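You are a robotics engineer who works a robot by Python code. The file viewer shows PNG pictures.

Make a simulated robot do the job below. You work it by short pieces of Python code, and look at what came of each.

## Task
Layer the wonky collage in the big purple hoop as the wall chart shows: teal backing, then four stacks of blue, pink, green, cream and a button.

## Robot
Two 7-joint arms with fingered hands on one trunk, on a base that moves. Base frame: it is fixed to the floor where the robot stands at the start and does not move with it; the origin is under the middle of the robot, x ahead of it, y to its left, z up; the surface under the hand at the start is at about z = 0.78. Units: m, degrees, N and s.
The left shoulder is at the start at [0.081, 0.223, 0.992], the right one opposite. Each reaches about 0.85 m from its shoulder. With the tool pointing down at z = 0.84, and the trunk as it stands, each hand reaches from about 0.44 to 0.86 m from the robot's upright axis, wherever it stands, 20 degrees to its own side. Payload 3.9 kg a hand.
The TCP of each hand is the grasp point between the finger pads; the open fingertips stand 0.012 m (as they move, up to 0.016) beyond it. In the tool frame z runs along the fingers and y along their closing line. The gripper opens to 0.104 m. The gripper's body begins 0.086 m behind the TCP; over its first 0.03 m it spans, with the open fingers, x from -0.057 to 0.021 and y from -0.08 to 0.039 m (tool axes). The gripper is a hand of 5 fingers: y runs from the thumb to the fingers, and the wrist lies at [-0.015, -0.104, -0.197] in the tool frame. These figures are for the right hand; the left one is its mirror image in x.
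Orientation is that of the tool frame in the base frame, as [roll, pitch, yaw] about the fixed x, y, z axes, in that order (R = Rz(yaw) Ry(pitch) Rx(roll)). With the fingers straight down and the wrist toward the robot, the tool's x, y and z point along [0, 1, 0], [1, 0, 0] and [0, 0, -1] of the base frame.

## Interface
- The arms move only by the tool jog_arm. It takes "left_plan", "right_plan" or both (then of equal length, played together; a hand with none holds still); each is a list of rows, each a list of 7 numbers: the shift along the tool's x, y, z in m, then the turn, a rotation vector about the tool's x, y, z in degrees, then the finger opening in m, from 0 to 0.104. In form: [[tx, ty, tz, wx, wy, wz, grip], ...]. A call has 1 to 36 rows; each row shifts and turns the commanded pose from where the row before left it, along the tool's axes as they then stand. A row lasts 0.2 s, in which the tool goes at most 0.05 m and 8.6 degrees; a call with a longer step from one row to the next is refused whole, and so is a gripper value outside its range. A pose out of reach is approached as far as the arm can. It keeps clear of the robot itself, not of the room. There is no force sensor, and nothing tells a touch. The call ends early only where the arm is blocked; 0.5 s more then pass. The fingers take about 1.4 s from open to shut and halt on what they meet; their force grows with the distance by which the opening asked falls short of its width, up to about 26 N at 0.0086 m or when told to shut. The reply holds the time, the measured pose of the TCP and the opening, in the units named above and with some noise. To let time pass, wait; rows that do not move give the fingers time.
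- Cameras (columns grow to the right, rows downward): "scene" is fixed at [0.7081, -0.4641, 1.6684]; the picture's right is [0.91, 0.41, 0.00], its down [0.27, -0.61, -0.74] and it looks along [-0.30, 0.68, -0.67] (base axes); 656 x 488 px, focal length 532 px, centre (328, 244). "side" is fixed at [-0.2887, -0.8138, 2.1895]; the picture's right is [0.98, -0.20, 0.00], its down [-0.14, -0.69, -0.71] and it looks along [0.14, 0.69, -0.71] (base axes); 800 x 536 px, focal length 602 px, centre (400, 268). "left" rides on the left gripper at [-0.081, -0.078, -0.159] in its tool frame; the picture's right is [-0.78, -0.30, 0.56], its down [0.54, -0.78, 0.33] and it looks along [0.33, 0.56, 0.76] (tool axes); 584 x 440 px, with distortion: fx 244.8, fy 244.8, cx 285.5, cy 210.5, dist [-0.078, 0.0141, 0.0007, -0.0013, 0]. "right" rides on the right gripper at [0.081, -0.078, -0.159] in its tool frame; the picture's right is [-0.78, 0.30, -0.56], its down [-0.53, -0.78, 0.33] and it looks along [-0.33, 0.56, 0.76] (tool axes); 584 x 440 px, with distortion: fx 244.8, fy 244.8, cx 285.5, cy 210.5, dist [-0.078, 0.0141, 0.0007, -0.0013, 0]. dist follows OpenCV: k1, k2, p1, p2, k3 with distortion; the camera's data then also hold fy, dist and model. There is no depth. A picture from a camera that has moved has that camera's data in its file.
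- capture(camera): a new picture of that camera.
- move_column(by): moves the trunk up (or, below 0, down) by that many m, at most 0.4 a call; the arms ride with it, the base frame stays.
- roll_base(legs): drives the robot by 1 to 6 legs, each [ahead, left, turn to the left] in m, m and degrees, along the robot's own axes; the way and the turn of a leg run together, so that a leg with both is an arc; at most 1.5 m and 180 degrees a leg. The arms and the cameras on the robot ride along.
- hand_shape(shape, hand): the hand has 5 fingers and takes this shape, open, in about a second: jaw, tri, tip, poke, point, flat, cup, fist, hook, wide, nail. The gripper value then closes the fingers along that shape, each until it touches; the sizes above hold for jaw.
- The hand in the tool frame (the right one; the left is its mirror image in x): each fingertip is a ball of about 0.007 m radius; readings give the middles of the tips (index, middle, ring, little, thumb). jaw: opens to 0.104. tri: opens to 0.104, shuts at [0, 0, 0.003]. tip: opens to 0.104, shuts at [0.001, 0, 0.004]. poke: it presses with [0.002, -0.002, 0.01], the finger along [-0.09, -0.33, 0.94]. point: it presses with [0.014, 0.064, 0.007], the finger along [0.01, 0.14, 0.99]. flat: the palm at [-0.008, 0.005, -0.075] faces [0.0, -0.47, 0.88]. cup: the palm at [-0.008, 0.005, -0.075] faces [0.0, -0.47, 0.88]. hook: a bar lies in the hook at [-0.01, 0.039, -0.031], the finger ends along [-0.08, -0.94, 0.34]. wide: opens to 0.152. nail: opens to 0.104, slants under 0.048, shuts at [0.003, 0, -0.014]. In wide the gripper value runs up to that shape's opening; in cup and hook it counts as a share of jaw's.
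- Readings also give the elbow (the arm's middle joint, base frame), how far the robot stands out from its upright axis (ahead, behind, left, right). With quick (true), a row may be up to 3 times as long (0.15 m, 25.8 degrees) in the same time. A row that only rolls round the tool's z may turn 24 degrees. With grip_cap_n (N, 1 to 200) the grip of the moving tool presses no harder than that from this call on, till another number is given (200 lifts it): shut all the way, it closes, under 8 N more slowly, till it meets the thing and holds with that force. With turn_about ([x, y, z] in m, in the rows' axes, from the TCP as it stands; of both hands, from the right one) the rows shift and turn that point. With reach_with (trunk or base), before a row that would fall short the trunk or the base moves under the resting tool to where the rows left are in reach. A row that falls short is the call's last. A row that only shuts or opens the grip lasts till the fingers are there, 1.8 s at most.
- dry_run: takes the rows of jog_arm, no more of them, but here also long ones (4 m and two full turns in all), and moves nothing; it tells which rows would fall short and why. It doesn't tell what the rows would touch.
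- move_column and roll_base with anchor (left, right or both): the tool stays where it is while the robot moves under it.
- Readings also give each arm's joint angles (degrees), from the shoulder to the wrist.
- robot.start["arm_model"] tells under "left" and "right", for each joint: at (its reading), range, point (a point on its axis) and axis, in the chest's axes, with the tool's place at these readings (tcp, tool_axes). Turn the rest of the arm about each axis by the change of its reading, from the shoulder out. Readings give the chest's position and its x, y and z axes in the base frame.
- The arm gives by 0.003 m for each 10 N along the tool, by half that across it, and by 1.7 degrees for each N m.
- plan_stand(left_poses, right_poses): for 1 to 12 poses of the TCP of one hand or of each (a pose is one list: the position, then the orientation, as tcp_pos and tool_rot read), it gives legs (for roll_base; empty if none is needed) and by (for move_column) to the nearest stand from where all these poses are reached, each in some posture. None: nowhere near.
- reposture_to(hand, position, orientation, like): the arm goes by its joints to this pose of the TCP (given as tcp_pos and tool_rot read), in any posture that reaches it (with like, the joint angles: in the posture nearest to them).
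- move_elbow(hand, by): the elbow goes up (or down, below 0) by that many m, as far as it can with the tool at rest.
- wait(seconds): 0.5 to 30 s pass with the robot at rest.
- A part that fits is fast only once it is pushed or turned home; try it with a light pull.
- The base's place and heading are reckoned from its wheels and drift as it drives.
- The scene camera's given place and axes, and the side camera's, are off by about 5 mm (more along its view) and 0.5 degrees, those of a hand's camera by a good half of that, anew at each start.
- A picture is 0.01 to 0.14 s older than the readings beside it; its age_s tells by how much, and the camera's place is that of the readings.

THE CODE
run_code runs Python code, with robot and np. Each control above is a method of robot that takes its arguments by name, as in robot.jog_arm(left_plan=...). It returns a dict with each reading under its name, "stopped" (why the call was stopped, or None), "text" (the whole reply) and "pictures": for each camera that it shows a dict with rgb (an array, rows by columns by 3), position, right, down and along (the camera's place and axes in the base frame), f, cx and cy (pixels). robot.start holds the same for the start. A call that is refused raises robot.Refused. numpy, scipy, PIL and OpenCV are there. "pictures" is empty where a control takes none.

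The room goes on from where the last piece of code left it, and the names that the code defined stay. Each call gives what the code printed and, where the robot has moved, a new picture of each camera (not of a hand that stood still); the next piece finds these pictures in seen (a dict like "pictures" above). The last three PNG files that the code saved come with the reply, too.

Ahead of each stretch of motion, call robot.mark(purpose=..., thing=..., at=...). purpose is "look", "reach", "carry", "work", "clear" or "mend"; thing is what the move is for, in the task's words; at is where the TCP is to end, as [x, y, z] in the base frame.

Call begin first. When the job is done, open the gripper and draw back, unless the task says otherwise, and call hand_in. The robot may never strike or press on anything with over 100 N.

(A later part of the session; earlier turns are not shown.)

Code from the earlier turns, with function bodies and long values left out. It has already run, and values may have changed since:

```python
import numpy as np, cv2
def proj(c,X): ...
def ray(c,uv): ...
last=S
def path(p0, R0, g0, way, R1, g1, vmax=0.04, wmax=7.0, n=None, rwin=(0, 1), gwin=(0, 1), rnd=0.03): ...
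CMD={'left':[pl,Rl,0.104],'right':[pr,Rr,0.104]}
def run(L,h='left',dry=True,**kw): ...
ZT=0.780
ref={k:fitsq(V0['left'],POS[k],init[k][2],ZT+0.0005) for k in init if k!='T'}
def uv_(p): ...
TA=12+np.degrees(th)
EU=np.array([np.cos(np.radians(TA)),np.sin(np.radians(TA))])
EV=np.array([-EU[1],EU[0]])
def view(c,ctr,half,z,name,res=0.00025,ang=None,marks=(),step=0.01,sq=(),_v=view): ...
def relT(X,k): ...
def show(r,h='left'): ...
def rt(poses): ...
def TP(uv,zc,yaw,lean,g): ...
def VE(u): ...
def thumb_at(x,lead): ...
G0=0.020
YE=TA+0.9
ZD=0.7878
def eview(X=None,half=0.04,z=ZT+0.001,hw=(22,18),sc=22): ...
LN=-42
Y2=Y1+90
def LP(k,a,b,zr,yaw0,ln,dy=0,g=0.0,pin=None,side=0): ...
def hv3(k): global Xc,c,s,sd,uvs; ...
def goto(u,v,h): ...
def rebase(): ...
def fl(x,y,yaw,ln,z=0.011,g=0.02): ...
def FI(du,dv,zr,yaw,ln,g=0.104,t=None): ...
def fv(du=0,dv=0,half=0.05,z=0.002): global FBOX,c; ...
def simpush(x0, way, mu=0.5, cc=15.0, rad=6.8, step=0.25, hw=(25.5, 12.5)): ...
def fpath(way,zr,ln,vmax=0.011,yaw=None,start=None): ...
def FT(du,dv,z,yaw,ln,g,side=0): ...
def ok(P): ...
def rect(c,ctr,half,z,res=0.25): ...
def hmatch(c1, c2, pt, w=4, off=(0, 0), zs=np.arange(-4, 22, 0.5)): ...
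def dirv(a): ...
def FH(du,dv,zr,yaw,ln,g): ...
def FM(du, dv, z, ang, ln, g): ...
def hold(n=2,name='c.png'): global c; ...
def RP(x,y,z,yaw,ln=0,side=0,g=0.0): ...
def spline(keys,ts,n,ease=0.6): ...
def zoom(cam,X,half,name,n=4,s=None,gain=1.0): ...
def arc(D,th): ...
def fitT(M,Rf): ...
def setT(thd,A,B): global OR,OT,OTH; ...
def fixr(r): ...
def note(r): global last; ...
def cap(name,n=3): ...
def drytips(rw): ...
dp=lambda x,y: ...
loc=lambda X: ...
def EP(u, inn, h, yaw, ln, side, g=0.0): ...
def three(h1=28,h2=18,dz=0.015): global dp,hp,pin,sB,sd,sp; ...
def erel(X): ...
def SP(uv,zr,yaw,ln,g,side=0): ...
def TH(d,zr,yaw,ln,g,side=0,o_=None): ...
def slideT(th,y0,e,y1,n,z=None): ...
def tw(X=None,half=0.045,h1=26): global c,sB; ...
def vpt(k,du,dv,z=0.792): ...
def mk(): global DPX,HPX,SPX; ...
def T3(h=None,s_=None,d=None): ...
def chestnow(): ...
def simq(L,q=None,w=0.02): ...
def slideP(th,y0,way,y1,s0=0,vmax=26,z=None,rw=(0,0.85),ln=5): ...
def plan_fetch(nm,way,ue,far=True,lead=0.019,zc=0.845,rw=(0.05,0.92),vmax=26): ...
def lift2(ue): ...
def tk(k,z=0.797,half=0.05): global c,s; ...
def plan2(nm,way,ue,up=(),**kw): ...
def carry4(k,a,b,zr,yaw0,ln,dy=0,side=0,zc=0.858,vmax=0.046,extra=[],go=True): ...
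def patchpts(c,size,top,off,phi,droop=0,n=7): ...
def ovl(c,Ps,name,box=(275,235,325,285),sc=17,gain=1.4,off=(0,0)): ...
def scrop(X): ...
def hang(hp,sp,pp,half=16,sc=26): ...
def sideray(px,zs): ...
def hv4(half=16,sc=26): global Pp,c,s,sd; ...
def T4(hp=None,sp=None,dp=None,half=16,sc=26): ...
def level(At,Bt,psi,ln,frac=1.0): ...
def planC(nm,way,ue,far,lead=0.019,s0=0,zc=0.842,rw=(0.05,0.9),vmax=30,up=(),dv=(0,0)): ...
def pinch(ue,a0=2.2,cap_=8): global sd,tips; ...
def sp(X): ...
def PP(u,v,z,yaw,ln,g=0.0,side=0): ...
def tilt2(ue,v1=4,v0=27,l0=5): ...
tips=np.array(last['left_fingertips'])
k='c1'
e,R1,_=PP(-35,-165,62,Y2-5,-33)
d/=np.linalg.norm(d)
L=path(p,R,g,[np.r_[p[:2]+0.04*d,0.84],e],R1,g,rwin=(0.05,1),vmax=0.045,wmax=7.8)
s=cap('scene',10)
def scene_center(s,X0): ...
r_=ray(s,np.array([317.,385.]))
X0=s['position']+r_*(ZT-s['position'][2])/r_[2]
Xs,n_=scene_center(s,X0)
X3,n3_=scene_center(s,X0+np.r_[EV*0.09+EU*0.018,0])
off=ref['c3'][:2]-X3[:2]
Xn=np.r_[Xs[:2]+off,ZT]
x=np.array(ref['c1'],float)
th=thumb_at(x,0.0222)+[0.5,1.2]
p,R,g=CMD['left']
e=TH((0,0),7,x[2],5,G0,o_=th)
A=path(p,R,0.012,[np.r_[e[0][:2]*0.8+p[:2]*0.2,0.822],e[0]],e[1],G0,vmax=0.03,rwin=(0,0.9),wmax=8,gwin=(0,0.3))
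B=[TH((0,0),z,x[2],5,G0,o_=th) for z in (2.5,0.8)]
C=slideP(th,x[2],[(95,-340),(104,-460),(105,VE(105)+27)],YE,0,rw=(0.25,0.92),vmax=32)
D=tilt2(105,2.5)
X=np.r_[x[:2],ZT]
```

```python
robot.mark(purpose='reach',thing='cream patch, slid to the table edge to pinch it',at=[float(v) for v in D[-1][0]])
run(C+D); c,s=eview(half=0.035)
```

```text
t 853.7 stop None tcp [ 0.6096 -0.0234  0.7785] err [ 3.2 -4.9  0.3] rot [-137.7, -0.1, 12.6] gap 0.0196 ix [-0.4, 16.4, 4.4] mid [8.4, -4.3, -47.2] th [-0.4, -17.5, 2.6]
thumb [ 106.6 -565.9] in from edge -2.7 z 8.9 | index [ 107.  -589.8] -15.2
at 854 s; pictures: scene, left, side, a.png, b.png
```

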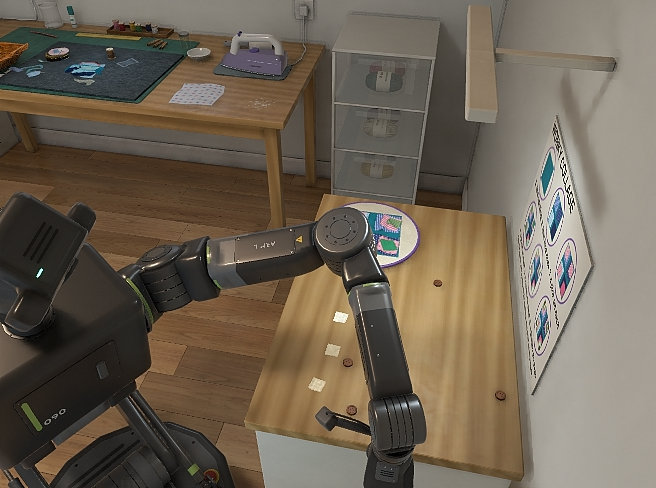

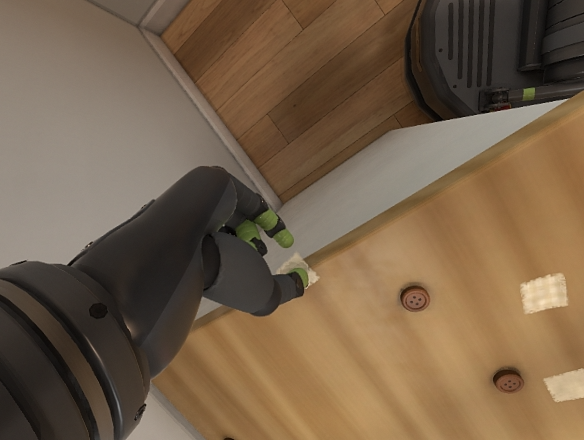

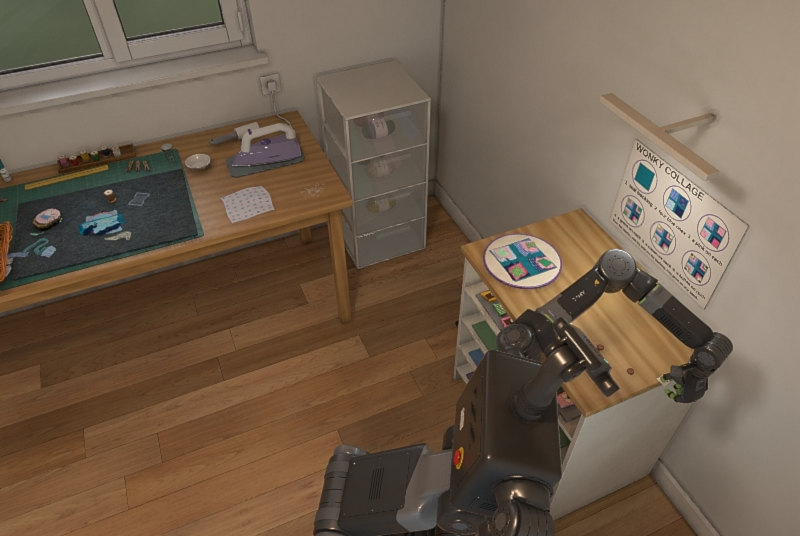

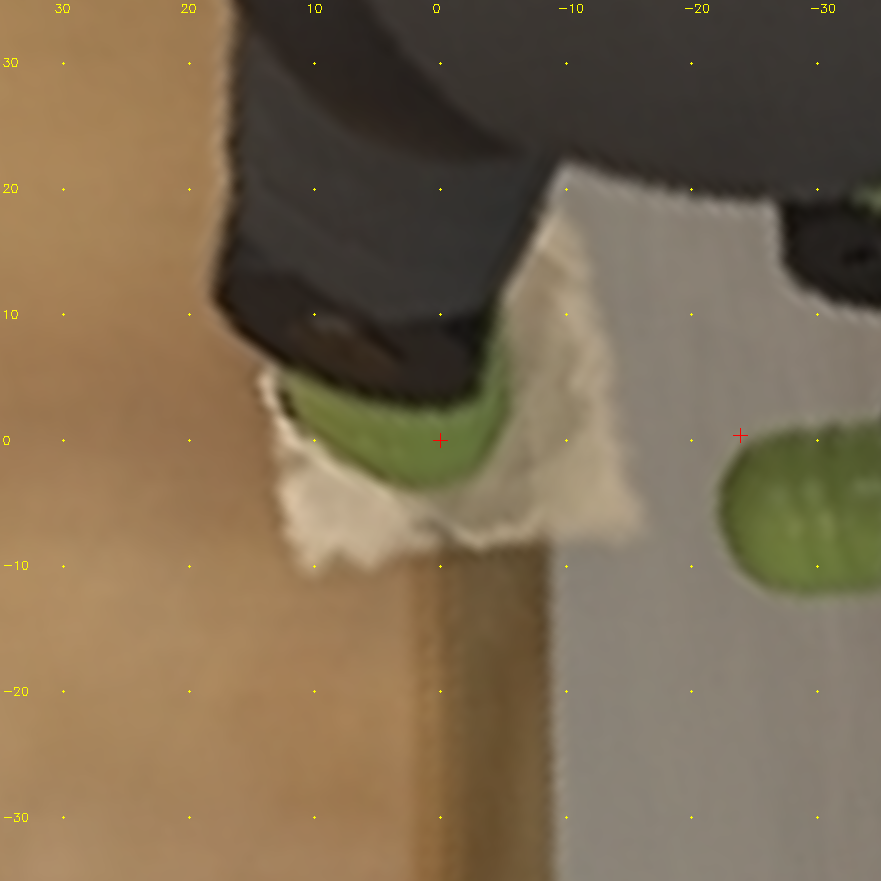

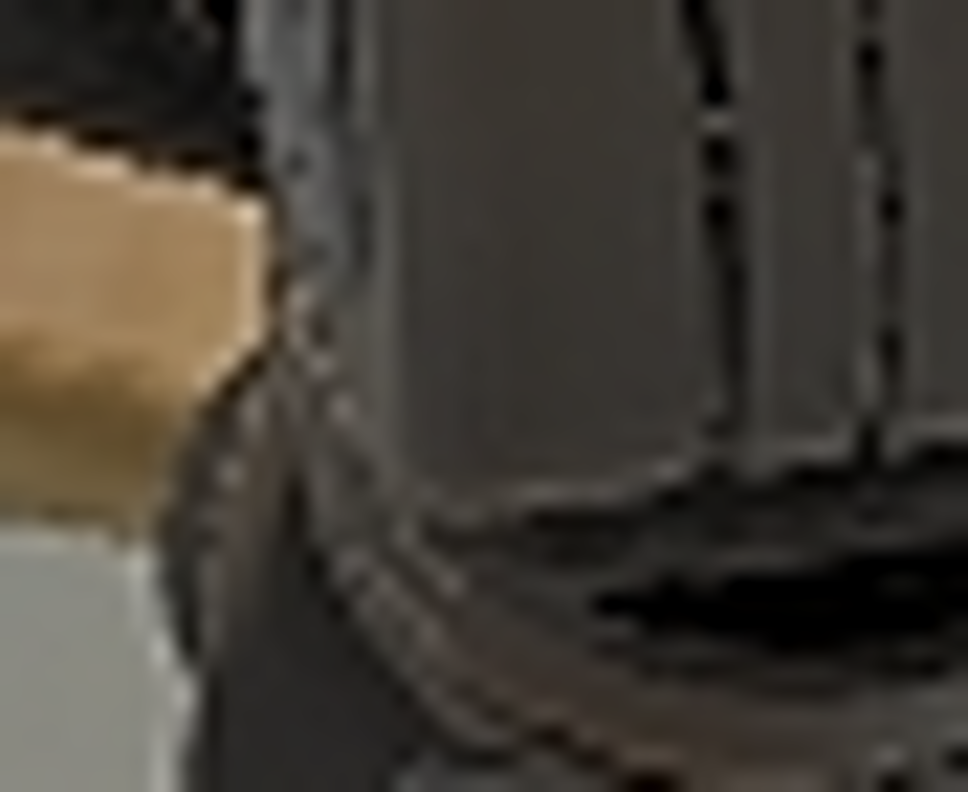

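```python
GP=0.0005
run([TP((105,VE(105)+a),ZD,YE,LN,g) for a,g in ((3.2,0.014),(3.8,0.007),(4,GP),(4,GP))],grip_cap_n=4); hold(3)
print(last['text'][:600])
```

```text
t 854.9 stop None tcp [ 0.6074 -0.0125  0.7834] err [ 2.9 -2.6 -1.3] rot [-138.0, -0.1, 12.7] gap 0.0137 ix [-1.1, 10.1, 3.1] mid [7.4, -3.0, -55.5] th [-0.4, -9.8, 1.8]
time: 854.9
left_tcp_pos: [0.6184, -0.0242, 0.7834]
left_tool_rot: [-138.0, -0.1, 11.6]
left_finger_gap: 0.0137
left_shape: tip
left_fingertips: [[-0.0011, 0.0101, 0.0031], [0.0074, -0.003, -0.0555], [0.0248, -0.0059, -0.0617], [0.0363, -0.0066, -0.0673], [-0.0004, -0.0098, 0.0018]]
left_joint angles: [127.2, 45.5, -123.2, 90.7, 104.4, -78.8, -20.0]
left_elbow: [0.4719, 0.1612, 1.081]
right_tcp_pos: [0.1886, -0.5166, 0.3012]
right_tool_rot: [179.9, 0.1, 65.7]
right_finger_gap: 0.1036
right_shape: jaw
right_fingertips: [[0.0059, 0.0578, 0.0028], [-0.0113, 0.0587, 0.0031], [-0.028, 0.0593, -0.00
at 855 s; pictures: scene, left, side, c.png
```

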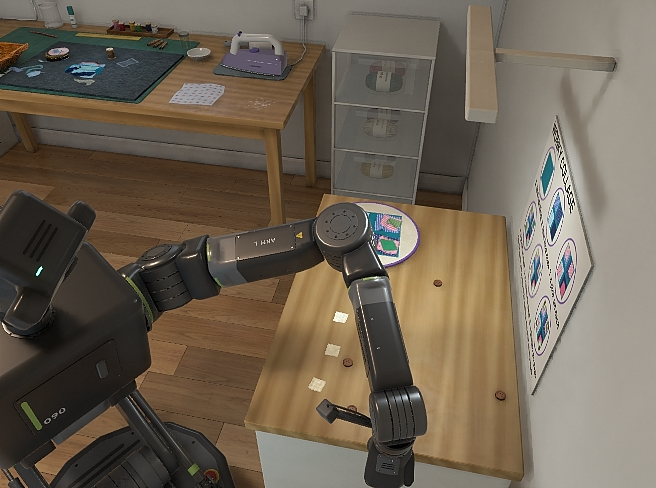

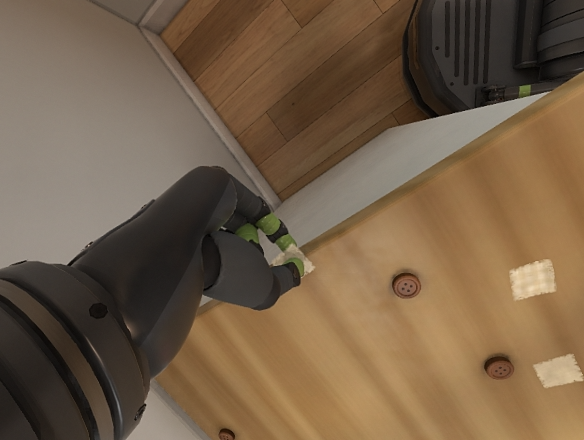

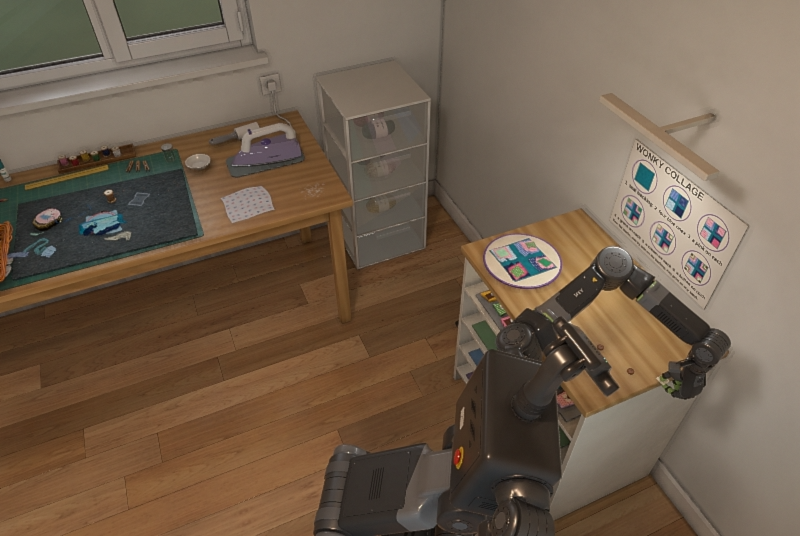

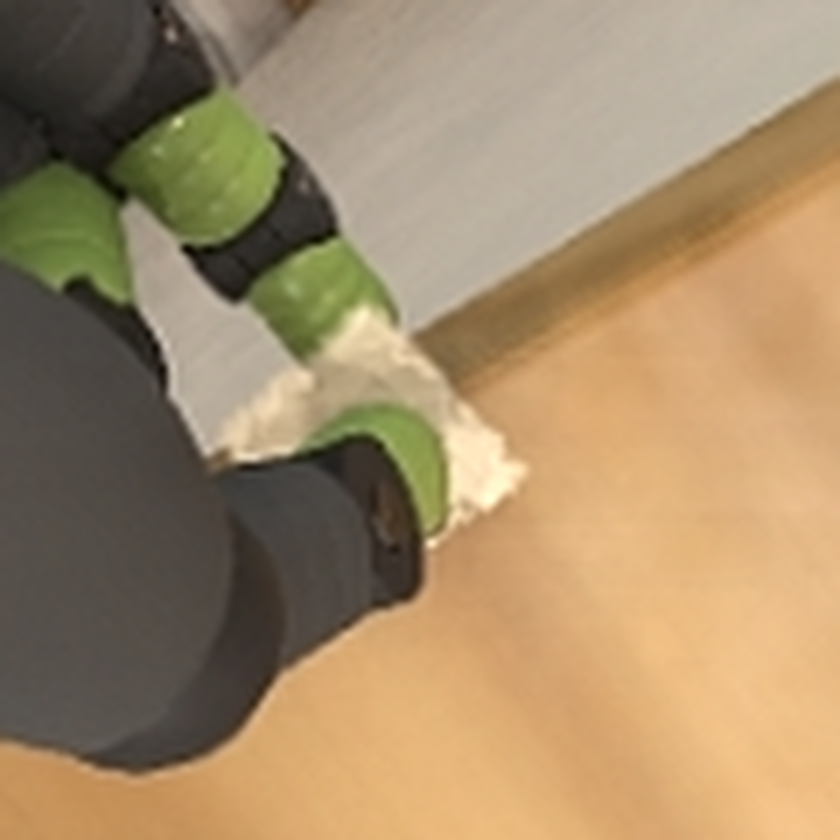

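```python
r=note(robot.wait(seconds=1.0)); show(r,'left'); hold(3)
```

```text
t 855.9 stop None tcp [ 0.6064 -0.013   0.7834] err [ 1.9 -3.1 -1.3] rot [-138.0, -0.1, 12.7] gap 0.009 ix [-1.6, 8.2, 2.6] mid [7.4, -3.0, -55.5] th [0.5, -8.6, 1.5]
at 856 s; pictures: scene, left, side, c.png
```

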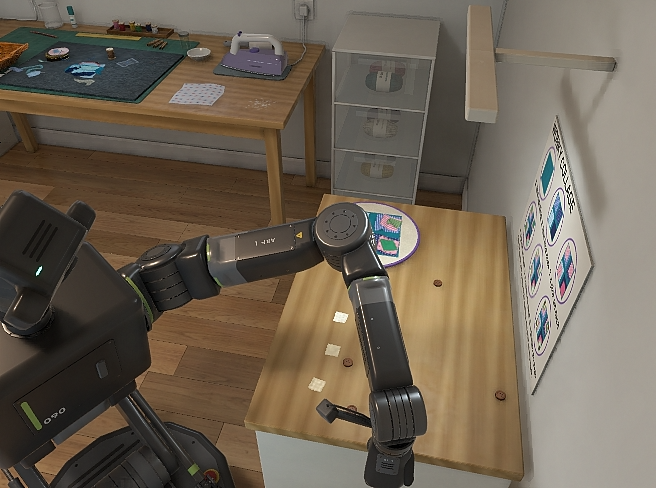

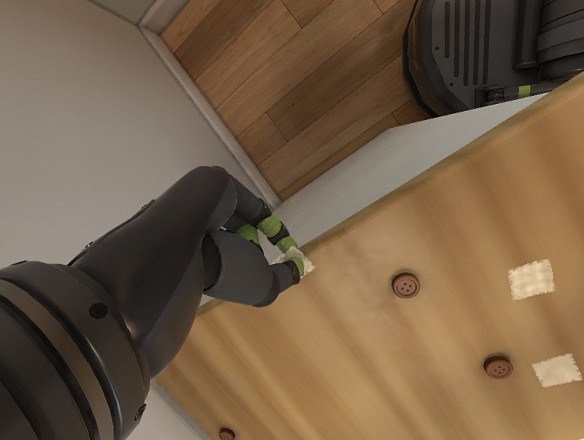

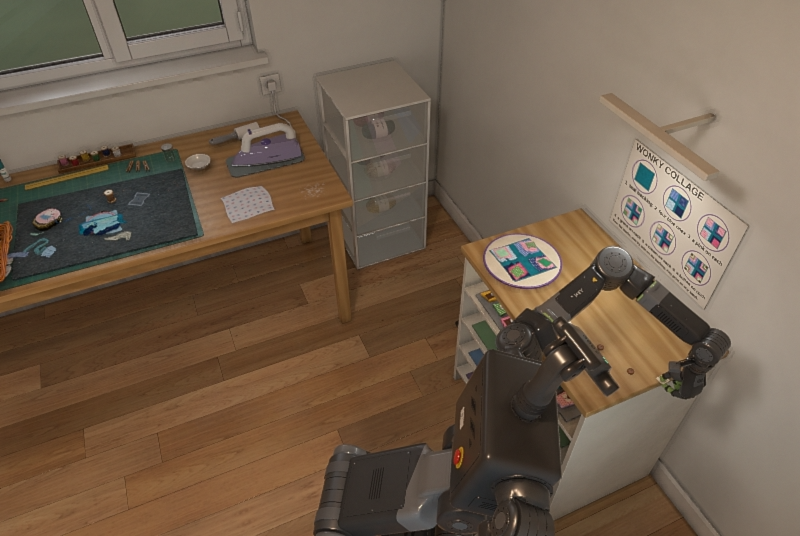

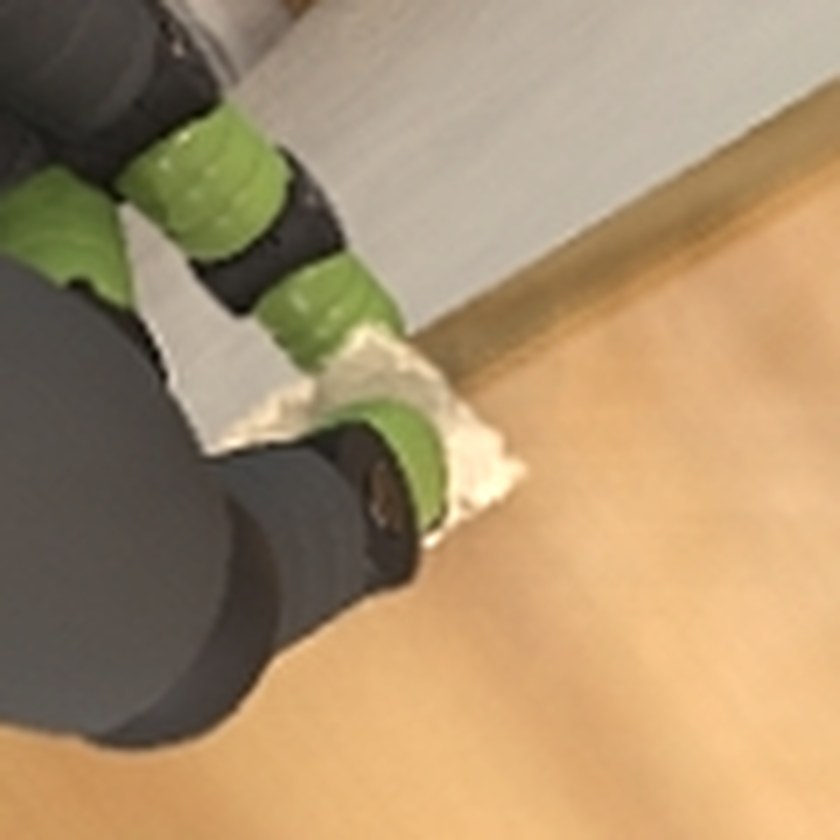

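```python
r=note(robot.wait(seconds=1.5)); show(r,'left'); hold(3)
```

```text
t 857.4 stop None tcp [ 0.6064 -0.0131  0.7839] err [ 1.9 -3.2 -0.8] rot [-138.0, -0.1, 12.7] gap 0.0068 ix [-2.5, 5.6, 1.8] mid [7.4, -3.0, -55.5] th [0.0, -7.9, 1.5]
at 857 s; pictures: scene, side, c.png
```

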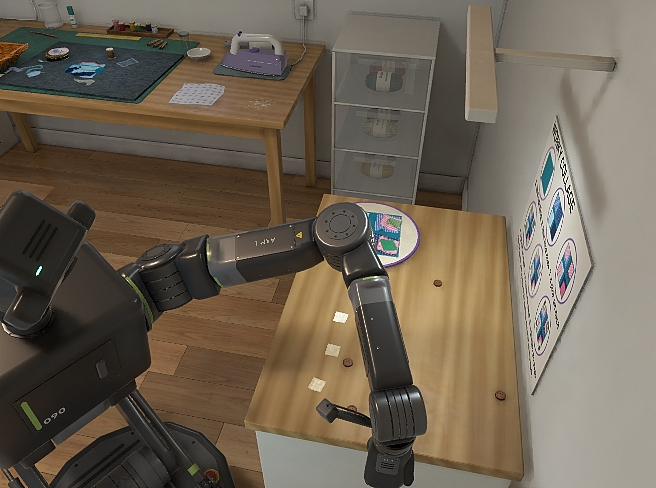

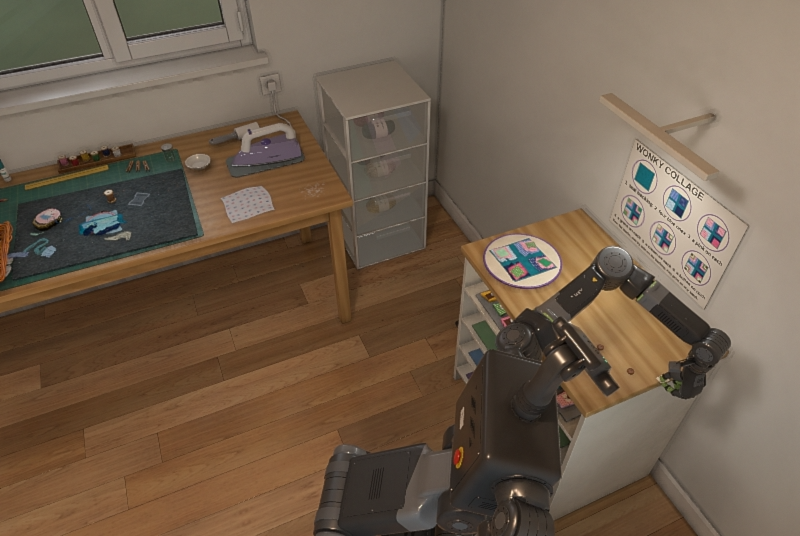

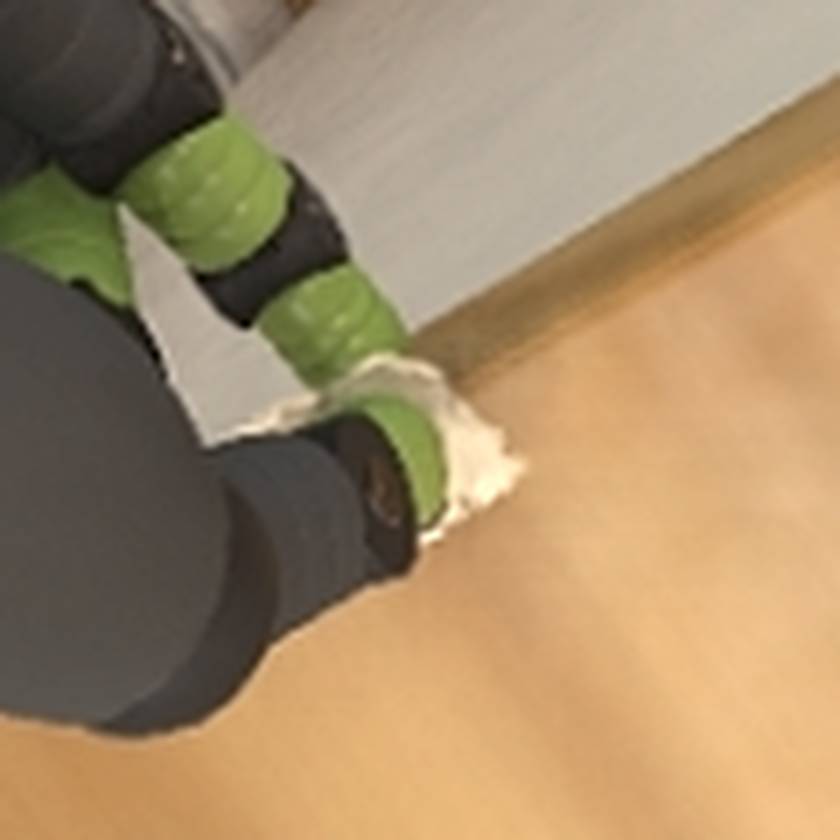

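```python
def lift3(ue,a0=4): return [TP((ue,VE(ue)+a),ZD+dz,YE,LN,GP) for a,dz in ((a0,.005),(a0+1.5,.014),(12,.025),(24,.034))]
run(lift3(105)); hold(3); sd=zoom('side',c['tcp']-[0,0,0.01],16,'a.png',n=10,s=26,gain=1.3)
```

```text
t 859.4 stop None tcp [0.6017 0.006  0.8168] err [ 1.2 -3.6 -1.9] rot [-138.0, 0.0, 12.8] gap 0.0064 ix [-1.2, 6.9, 3.1] mid [7.4, -3.0, -55.5] th [0.4, -7.4, 2.2]
at 859 s; pictures: scene, left, side, c.png, a.png
```

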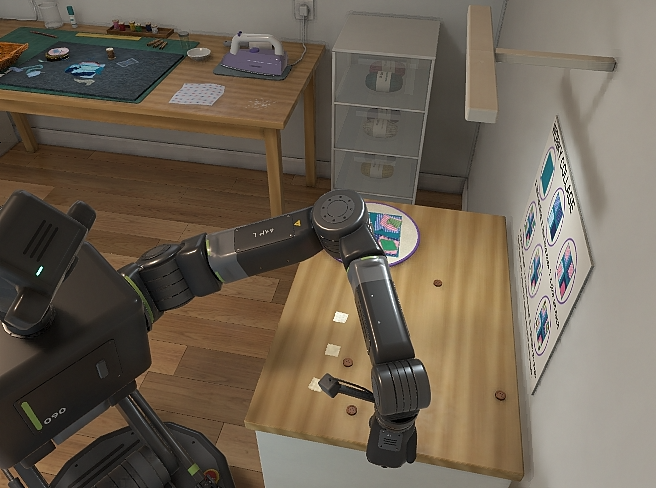

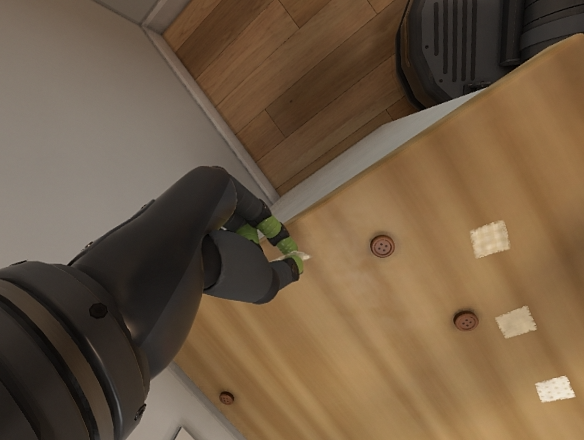

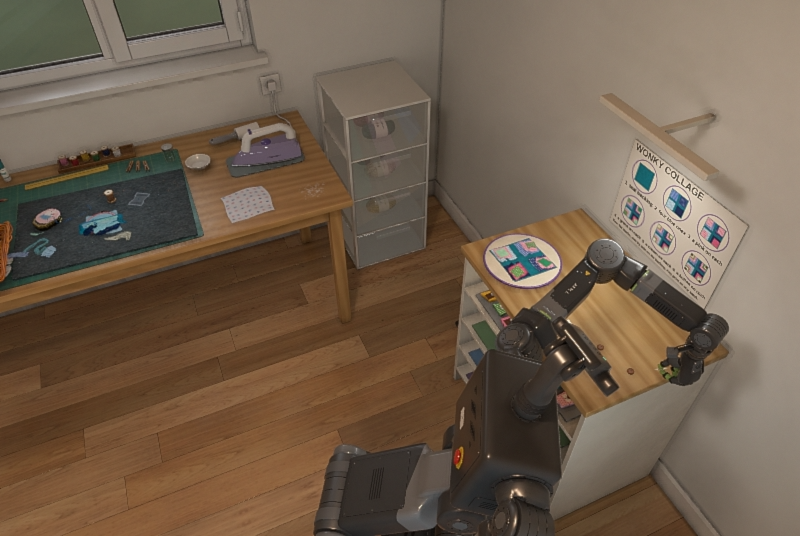

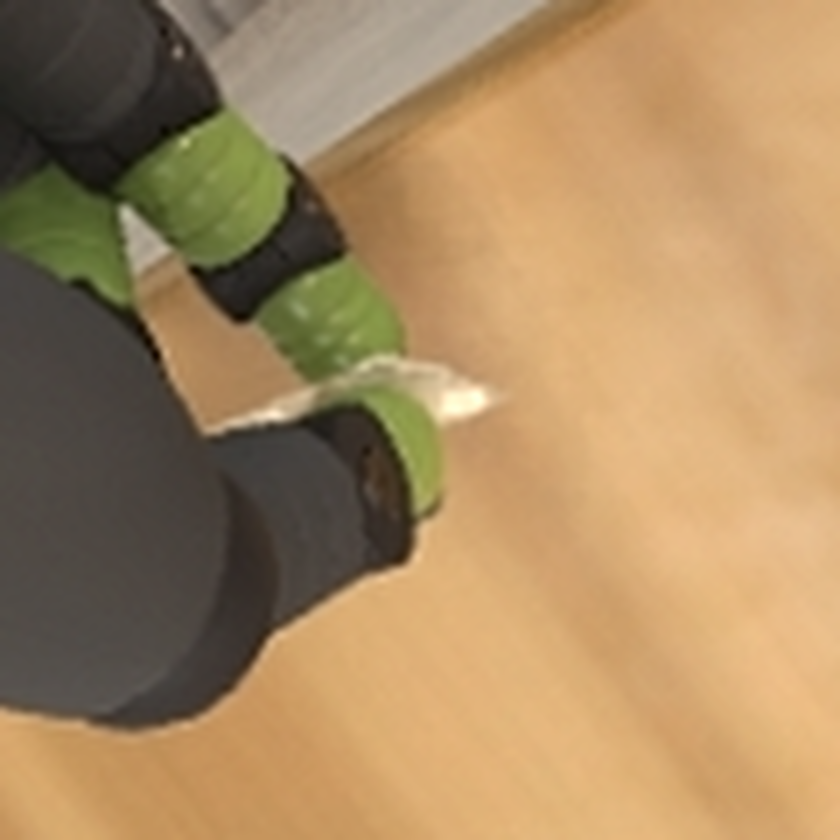

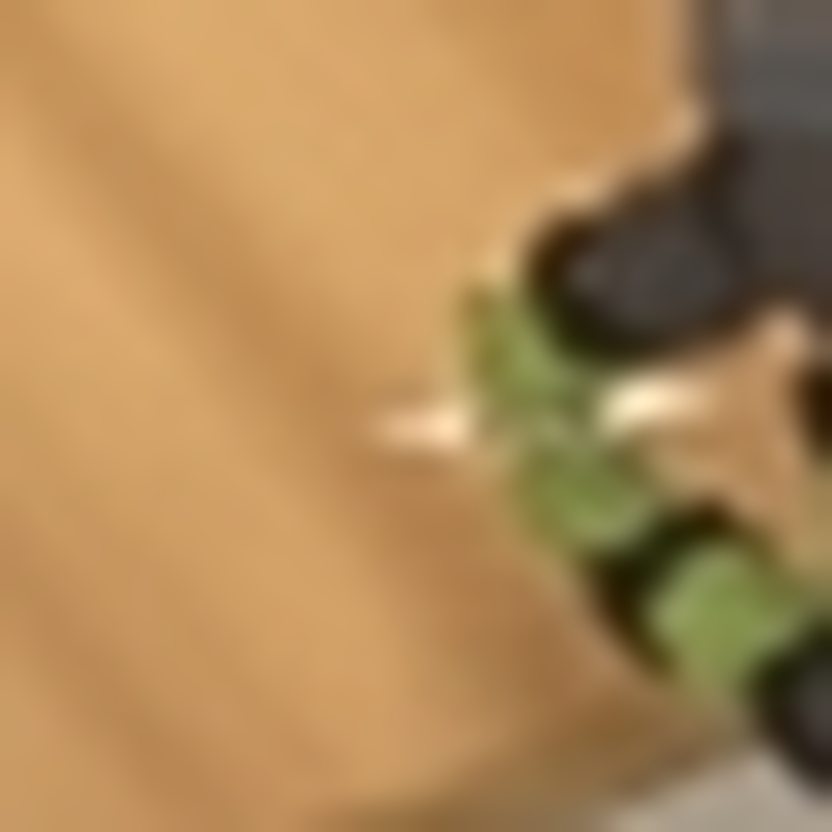

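```python
hang((505,398),(375,428),(555,425))
tips=np.array(last['left_fingertips']); PIN=(tips[0]+tips[4])/2; k='c1'
def LQ(k,a,b,zr,ln,dy,side=0,g=None): return LP(k,a,b,zr,Y2,ln,dy,GP if g is None else g,side=side)
def carry5(k,a,b,zr,ln,dy=0,side=0,zc=0.845,vmax=0.046,extra=[],go=True):
    p,R,g=CMD['left']; e,R1,_=LQ(k,a,b,zr,ln,dy,side); d=e[:2]-p[:2]; d/=np.linalg.norm(d)
    L=path(p,R,g,[np.r_[p[:2]+0.04*d,zc],np.r_[e[:2]-0.03*d,zc],e],R1,g,rwin=(0.05,0.85),vmax=vmax)
    print(len(L),rt(L+extra))
    if go: return run(L)
    return L
robot.mark(purpose='carry',thing='cream patch onto stack 1',at=[float(v) for v in LQ(k,-3,0,19,-42,8)[0]])
carry5(k,-8,-1,32,-42,8); hv3(k)
```

```text
off [3.7 1.2] tool [-10.1  -1.8  15.3] uvz [-10.2  11.4 -10.2] len 18.4 [array([0.4, 0.3]), array([0.1, 0.1])]
24 OK
t 865.2 stop None tcp [0.3403 0.461  0.8228] err [ 2.1 -1.1 -2. ] rot [-138.1, -0.2, 110.6] gap 0.0064 ix [-1.2, 6.9, 3.1] mid [7.4, -3.0, -55.5] th [0.4, -7.4, 2.2]
tcp rel [-4.4 -1.3 31.7] [94.0, 122.4, -79.2, 80.0, 94.8, -97.9, -2.5]
pinch [-6.3 -2.  29.9]
at 865 s; pictures: scene, left, side, a.png, c.png, b.png
```

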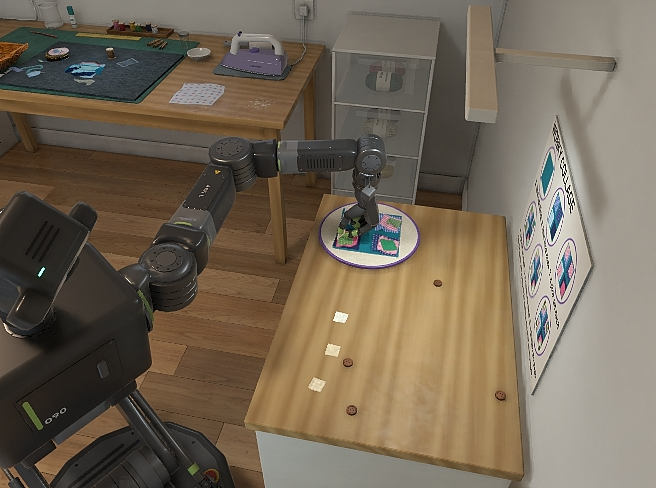

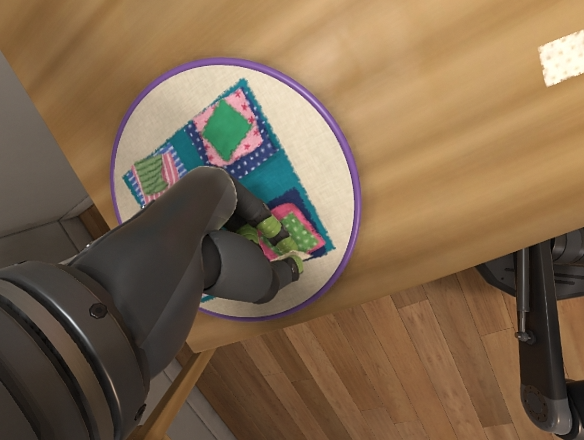

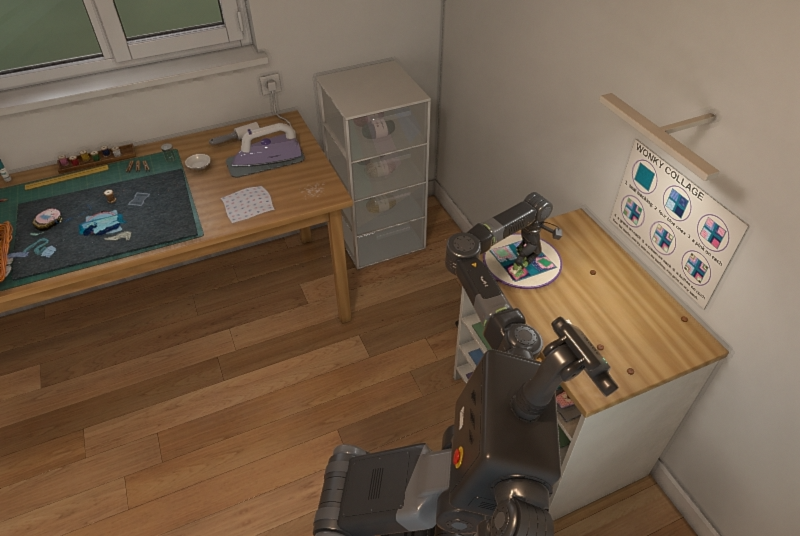

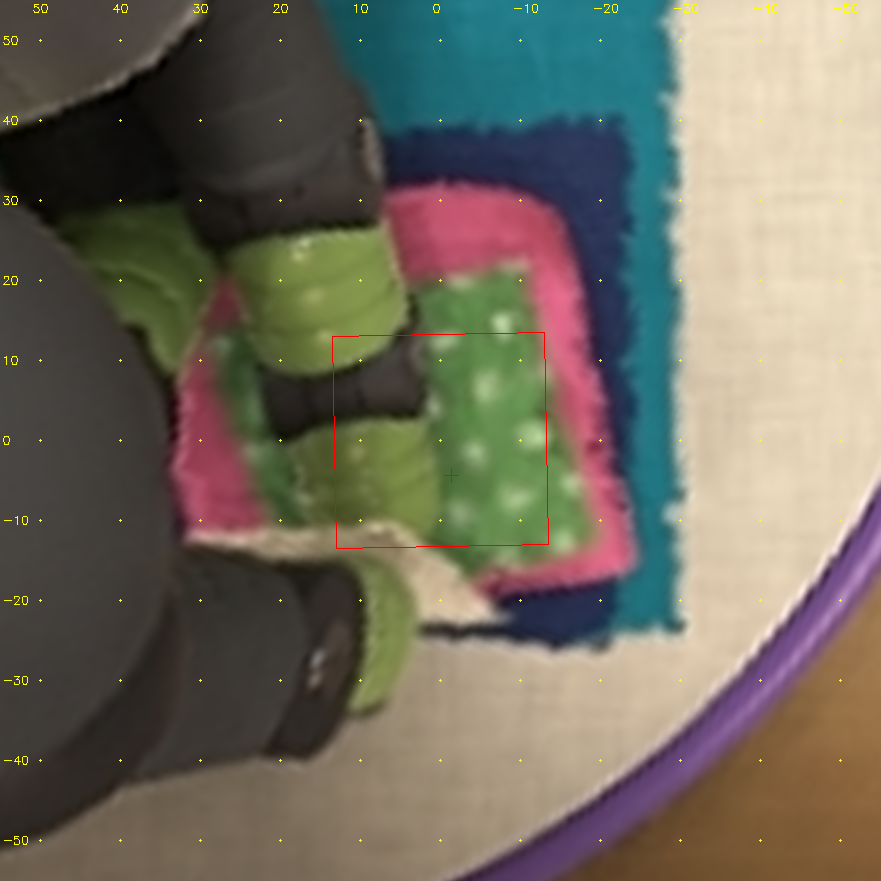

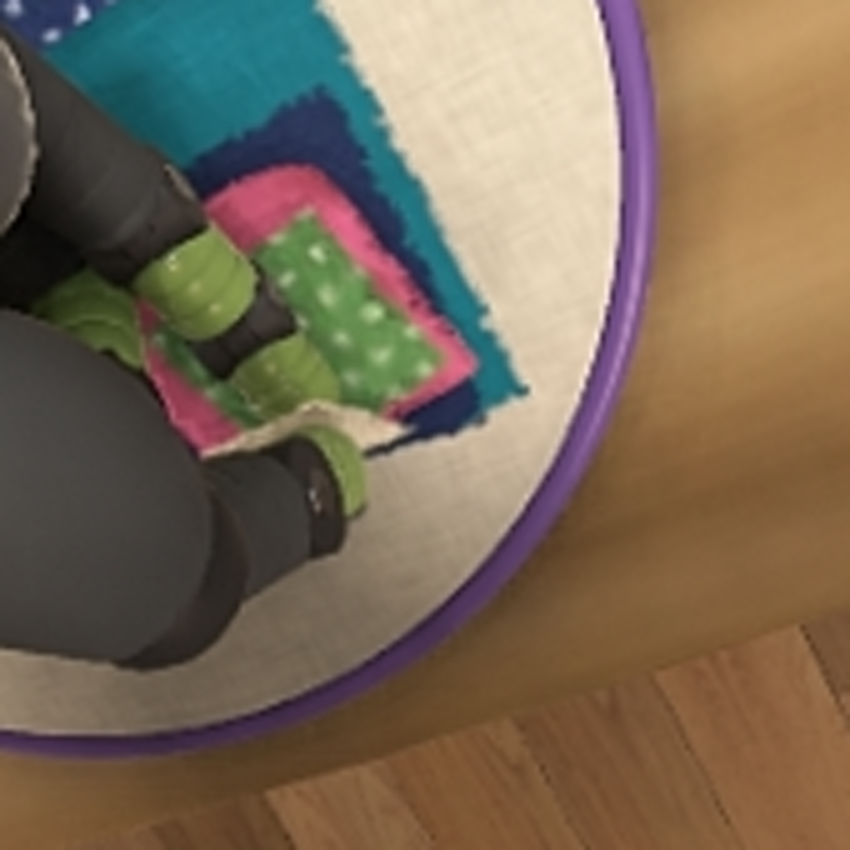

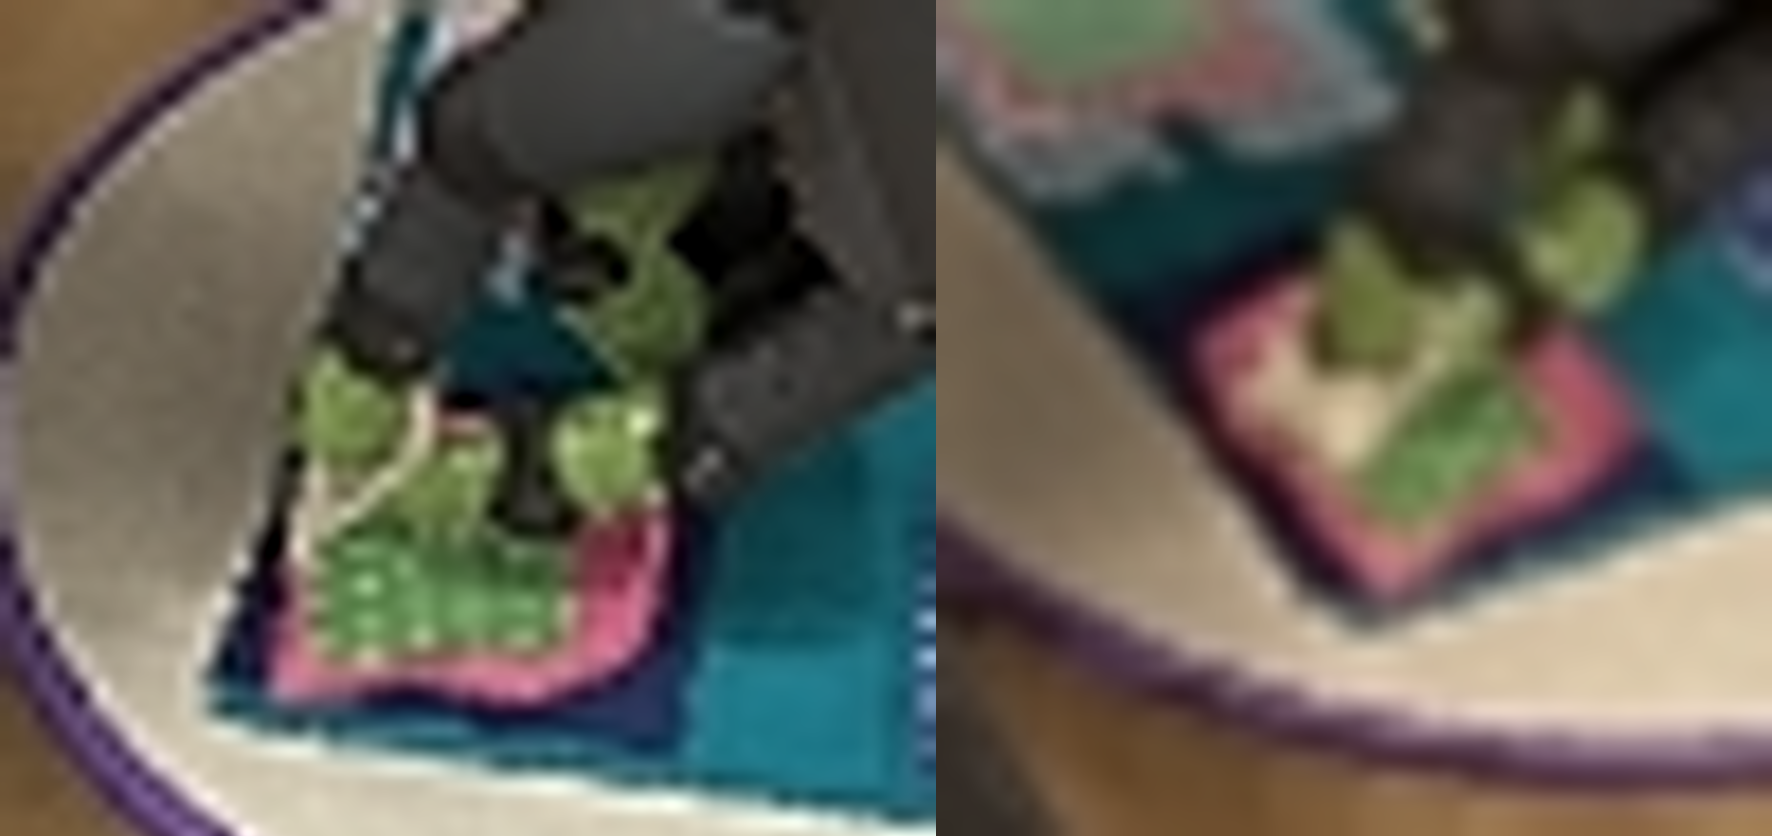

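```python
mk()
print('BR',T3((-22.5,-9),(300,565),(1345,475)))
print('TR',T3((-10.5,6),None,(1480,285)))
print('BL',sideray((1232,385),(12,16,20)))
print('green near-right',T3((-13,-20),(312,665),(1405,535)))
print('green far-right',T3((22.5,-11),(565,648),(1555,430)))
print('backing near-right',T3((-24,-31),(205,712),(1360,640)))
print('index',relT(c['tcp']+c['R']@c['tips'][0],k))
```

```text
BR ([-16.8, -12.5, 12.2], [[-0.8, -1.1], [-0.5, -0.3], [0.2, 0.1]])
TR ([2.8, -9.6, 41.4], [[-0.4, 0.5], [0.1, 0.1]])
BL [[-22.7, 11.2, 12.0], [-25.2, 7.9, 16.0], [-27.6, 4.6, 20.0]]
green near-right ([-11.4, -21.2, 4.0], [[0.2, -0.7], [0.2, -0.8], [-0.1, 0.5]])
green far-right ([22.0, -10.5, 2.7], [[-0.6, 1.3], [0.2, -0.3], [0.3, 0.5]])
backing near-right ([-24.5, -31.2, -0.8], [[0.5, -0.4], [0.1, -0.1], [-0.1, -0.0]])
index [-1.2 -2.  24.8]
at 865 s; pictures: none, as the robot has not moved
```

```python
run([LQ(k,a,b,z,-42,dy) for a,b,z,dy in ((-6.5,-2,27.5,9),(-4.5,-2.6,24,9),(-3.2,-2.8,22.3,9))]); hv3(k); print('index',relT(c['tcp']+c['R']@c['tips'][0],k))
```

```text
t 866.0 stop None tcp [0.3442 0.4586 0.8139] err [ 0.9 -2.8 -1.2] rot [-137.9, 0.0, 111.7] gap 0.0064 ix [-1.2, 6.9, 3.1] mid [7.4, -3.0, -55.5] th [0.4, -7.4, 2.2]
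tcp rel [-0.2 -4.5 23.1] [94.2, 121.6, -80.6, 79.6, 94.9, -96.7, -1.3]
pinch [-2.1 -5.2 21.3]
index [ 3.  -5.1 16.2]
at 866 s; pictures: scene, left, side, a.png, c.png, b.png
```

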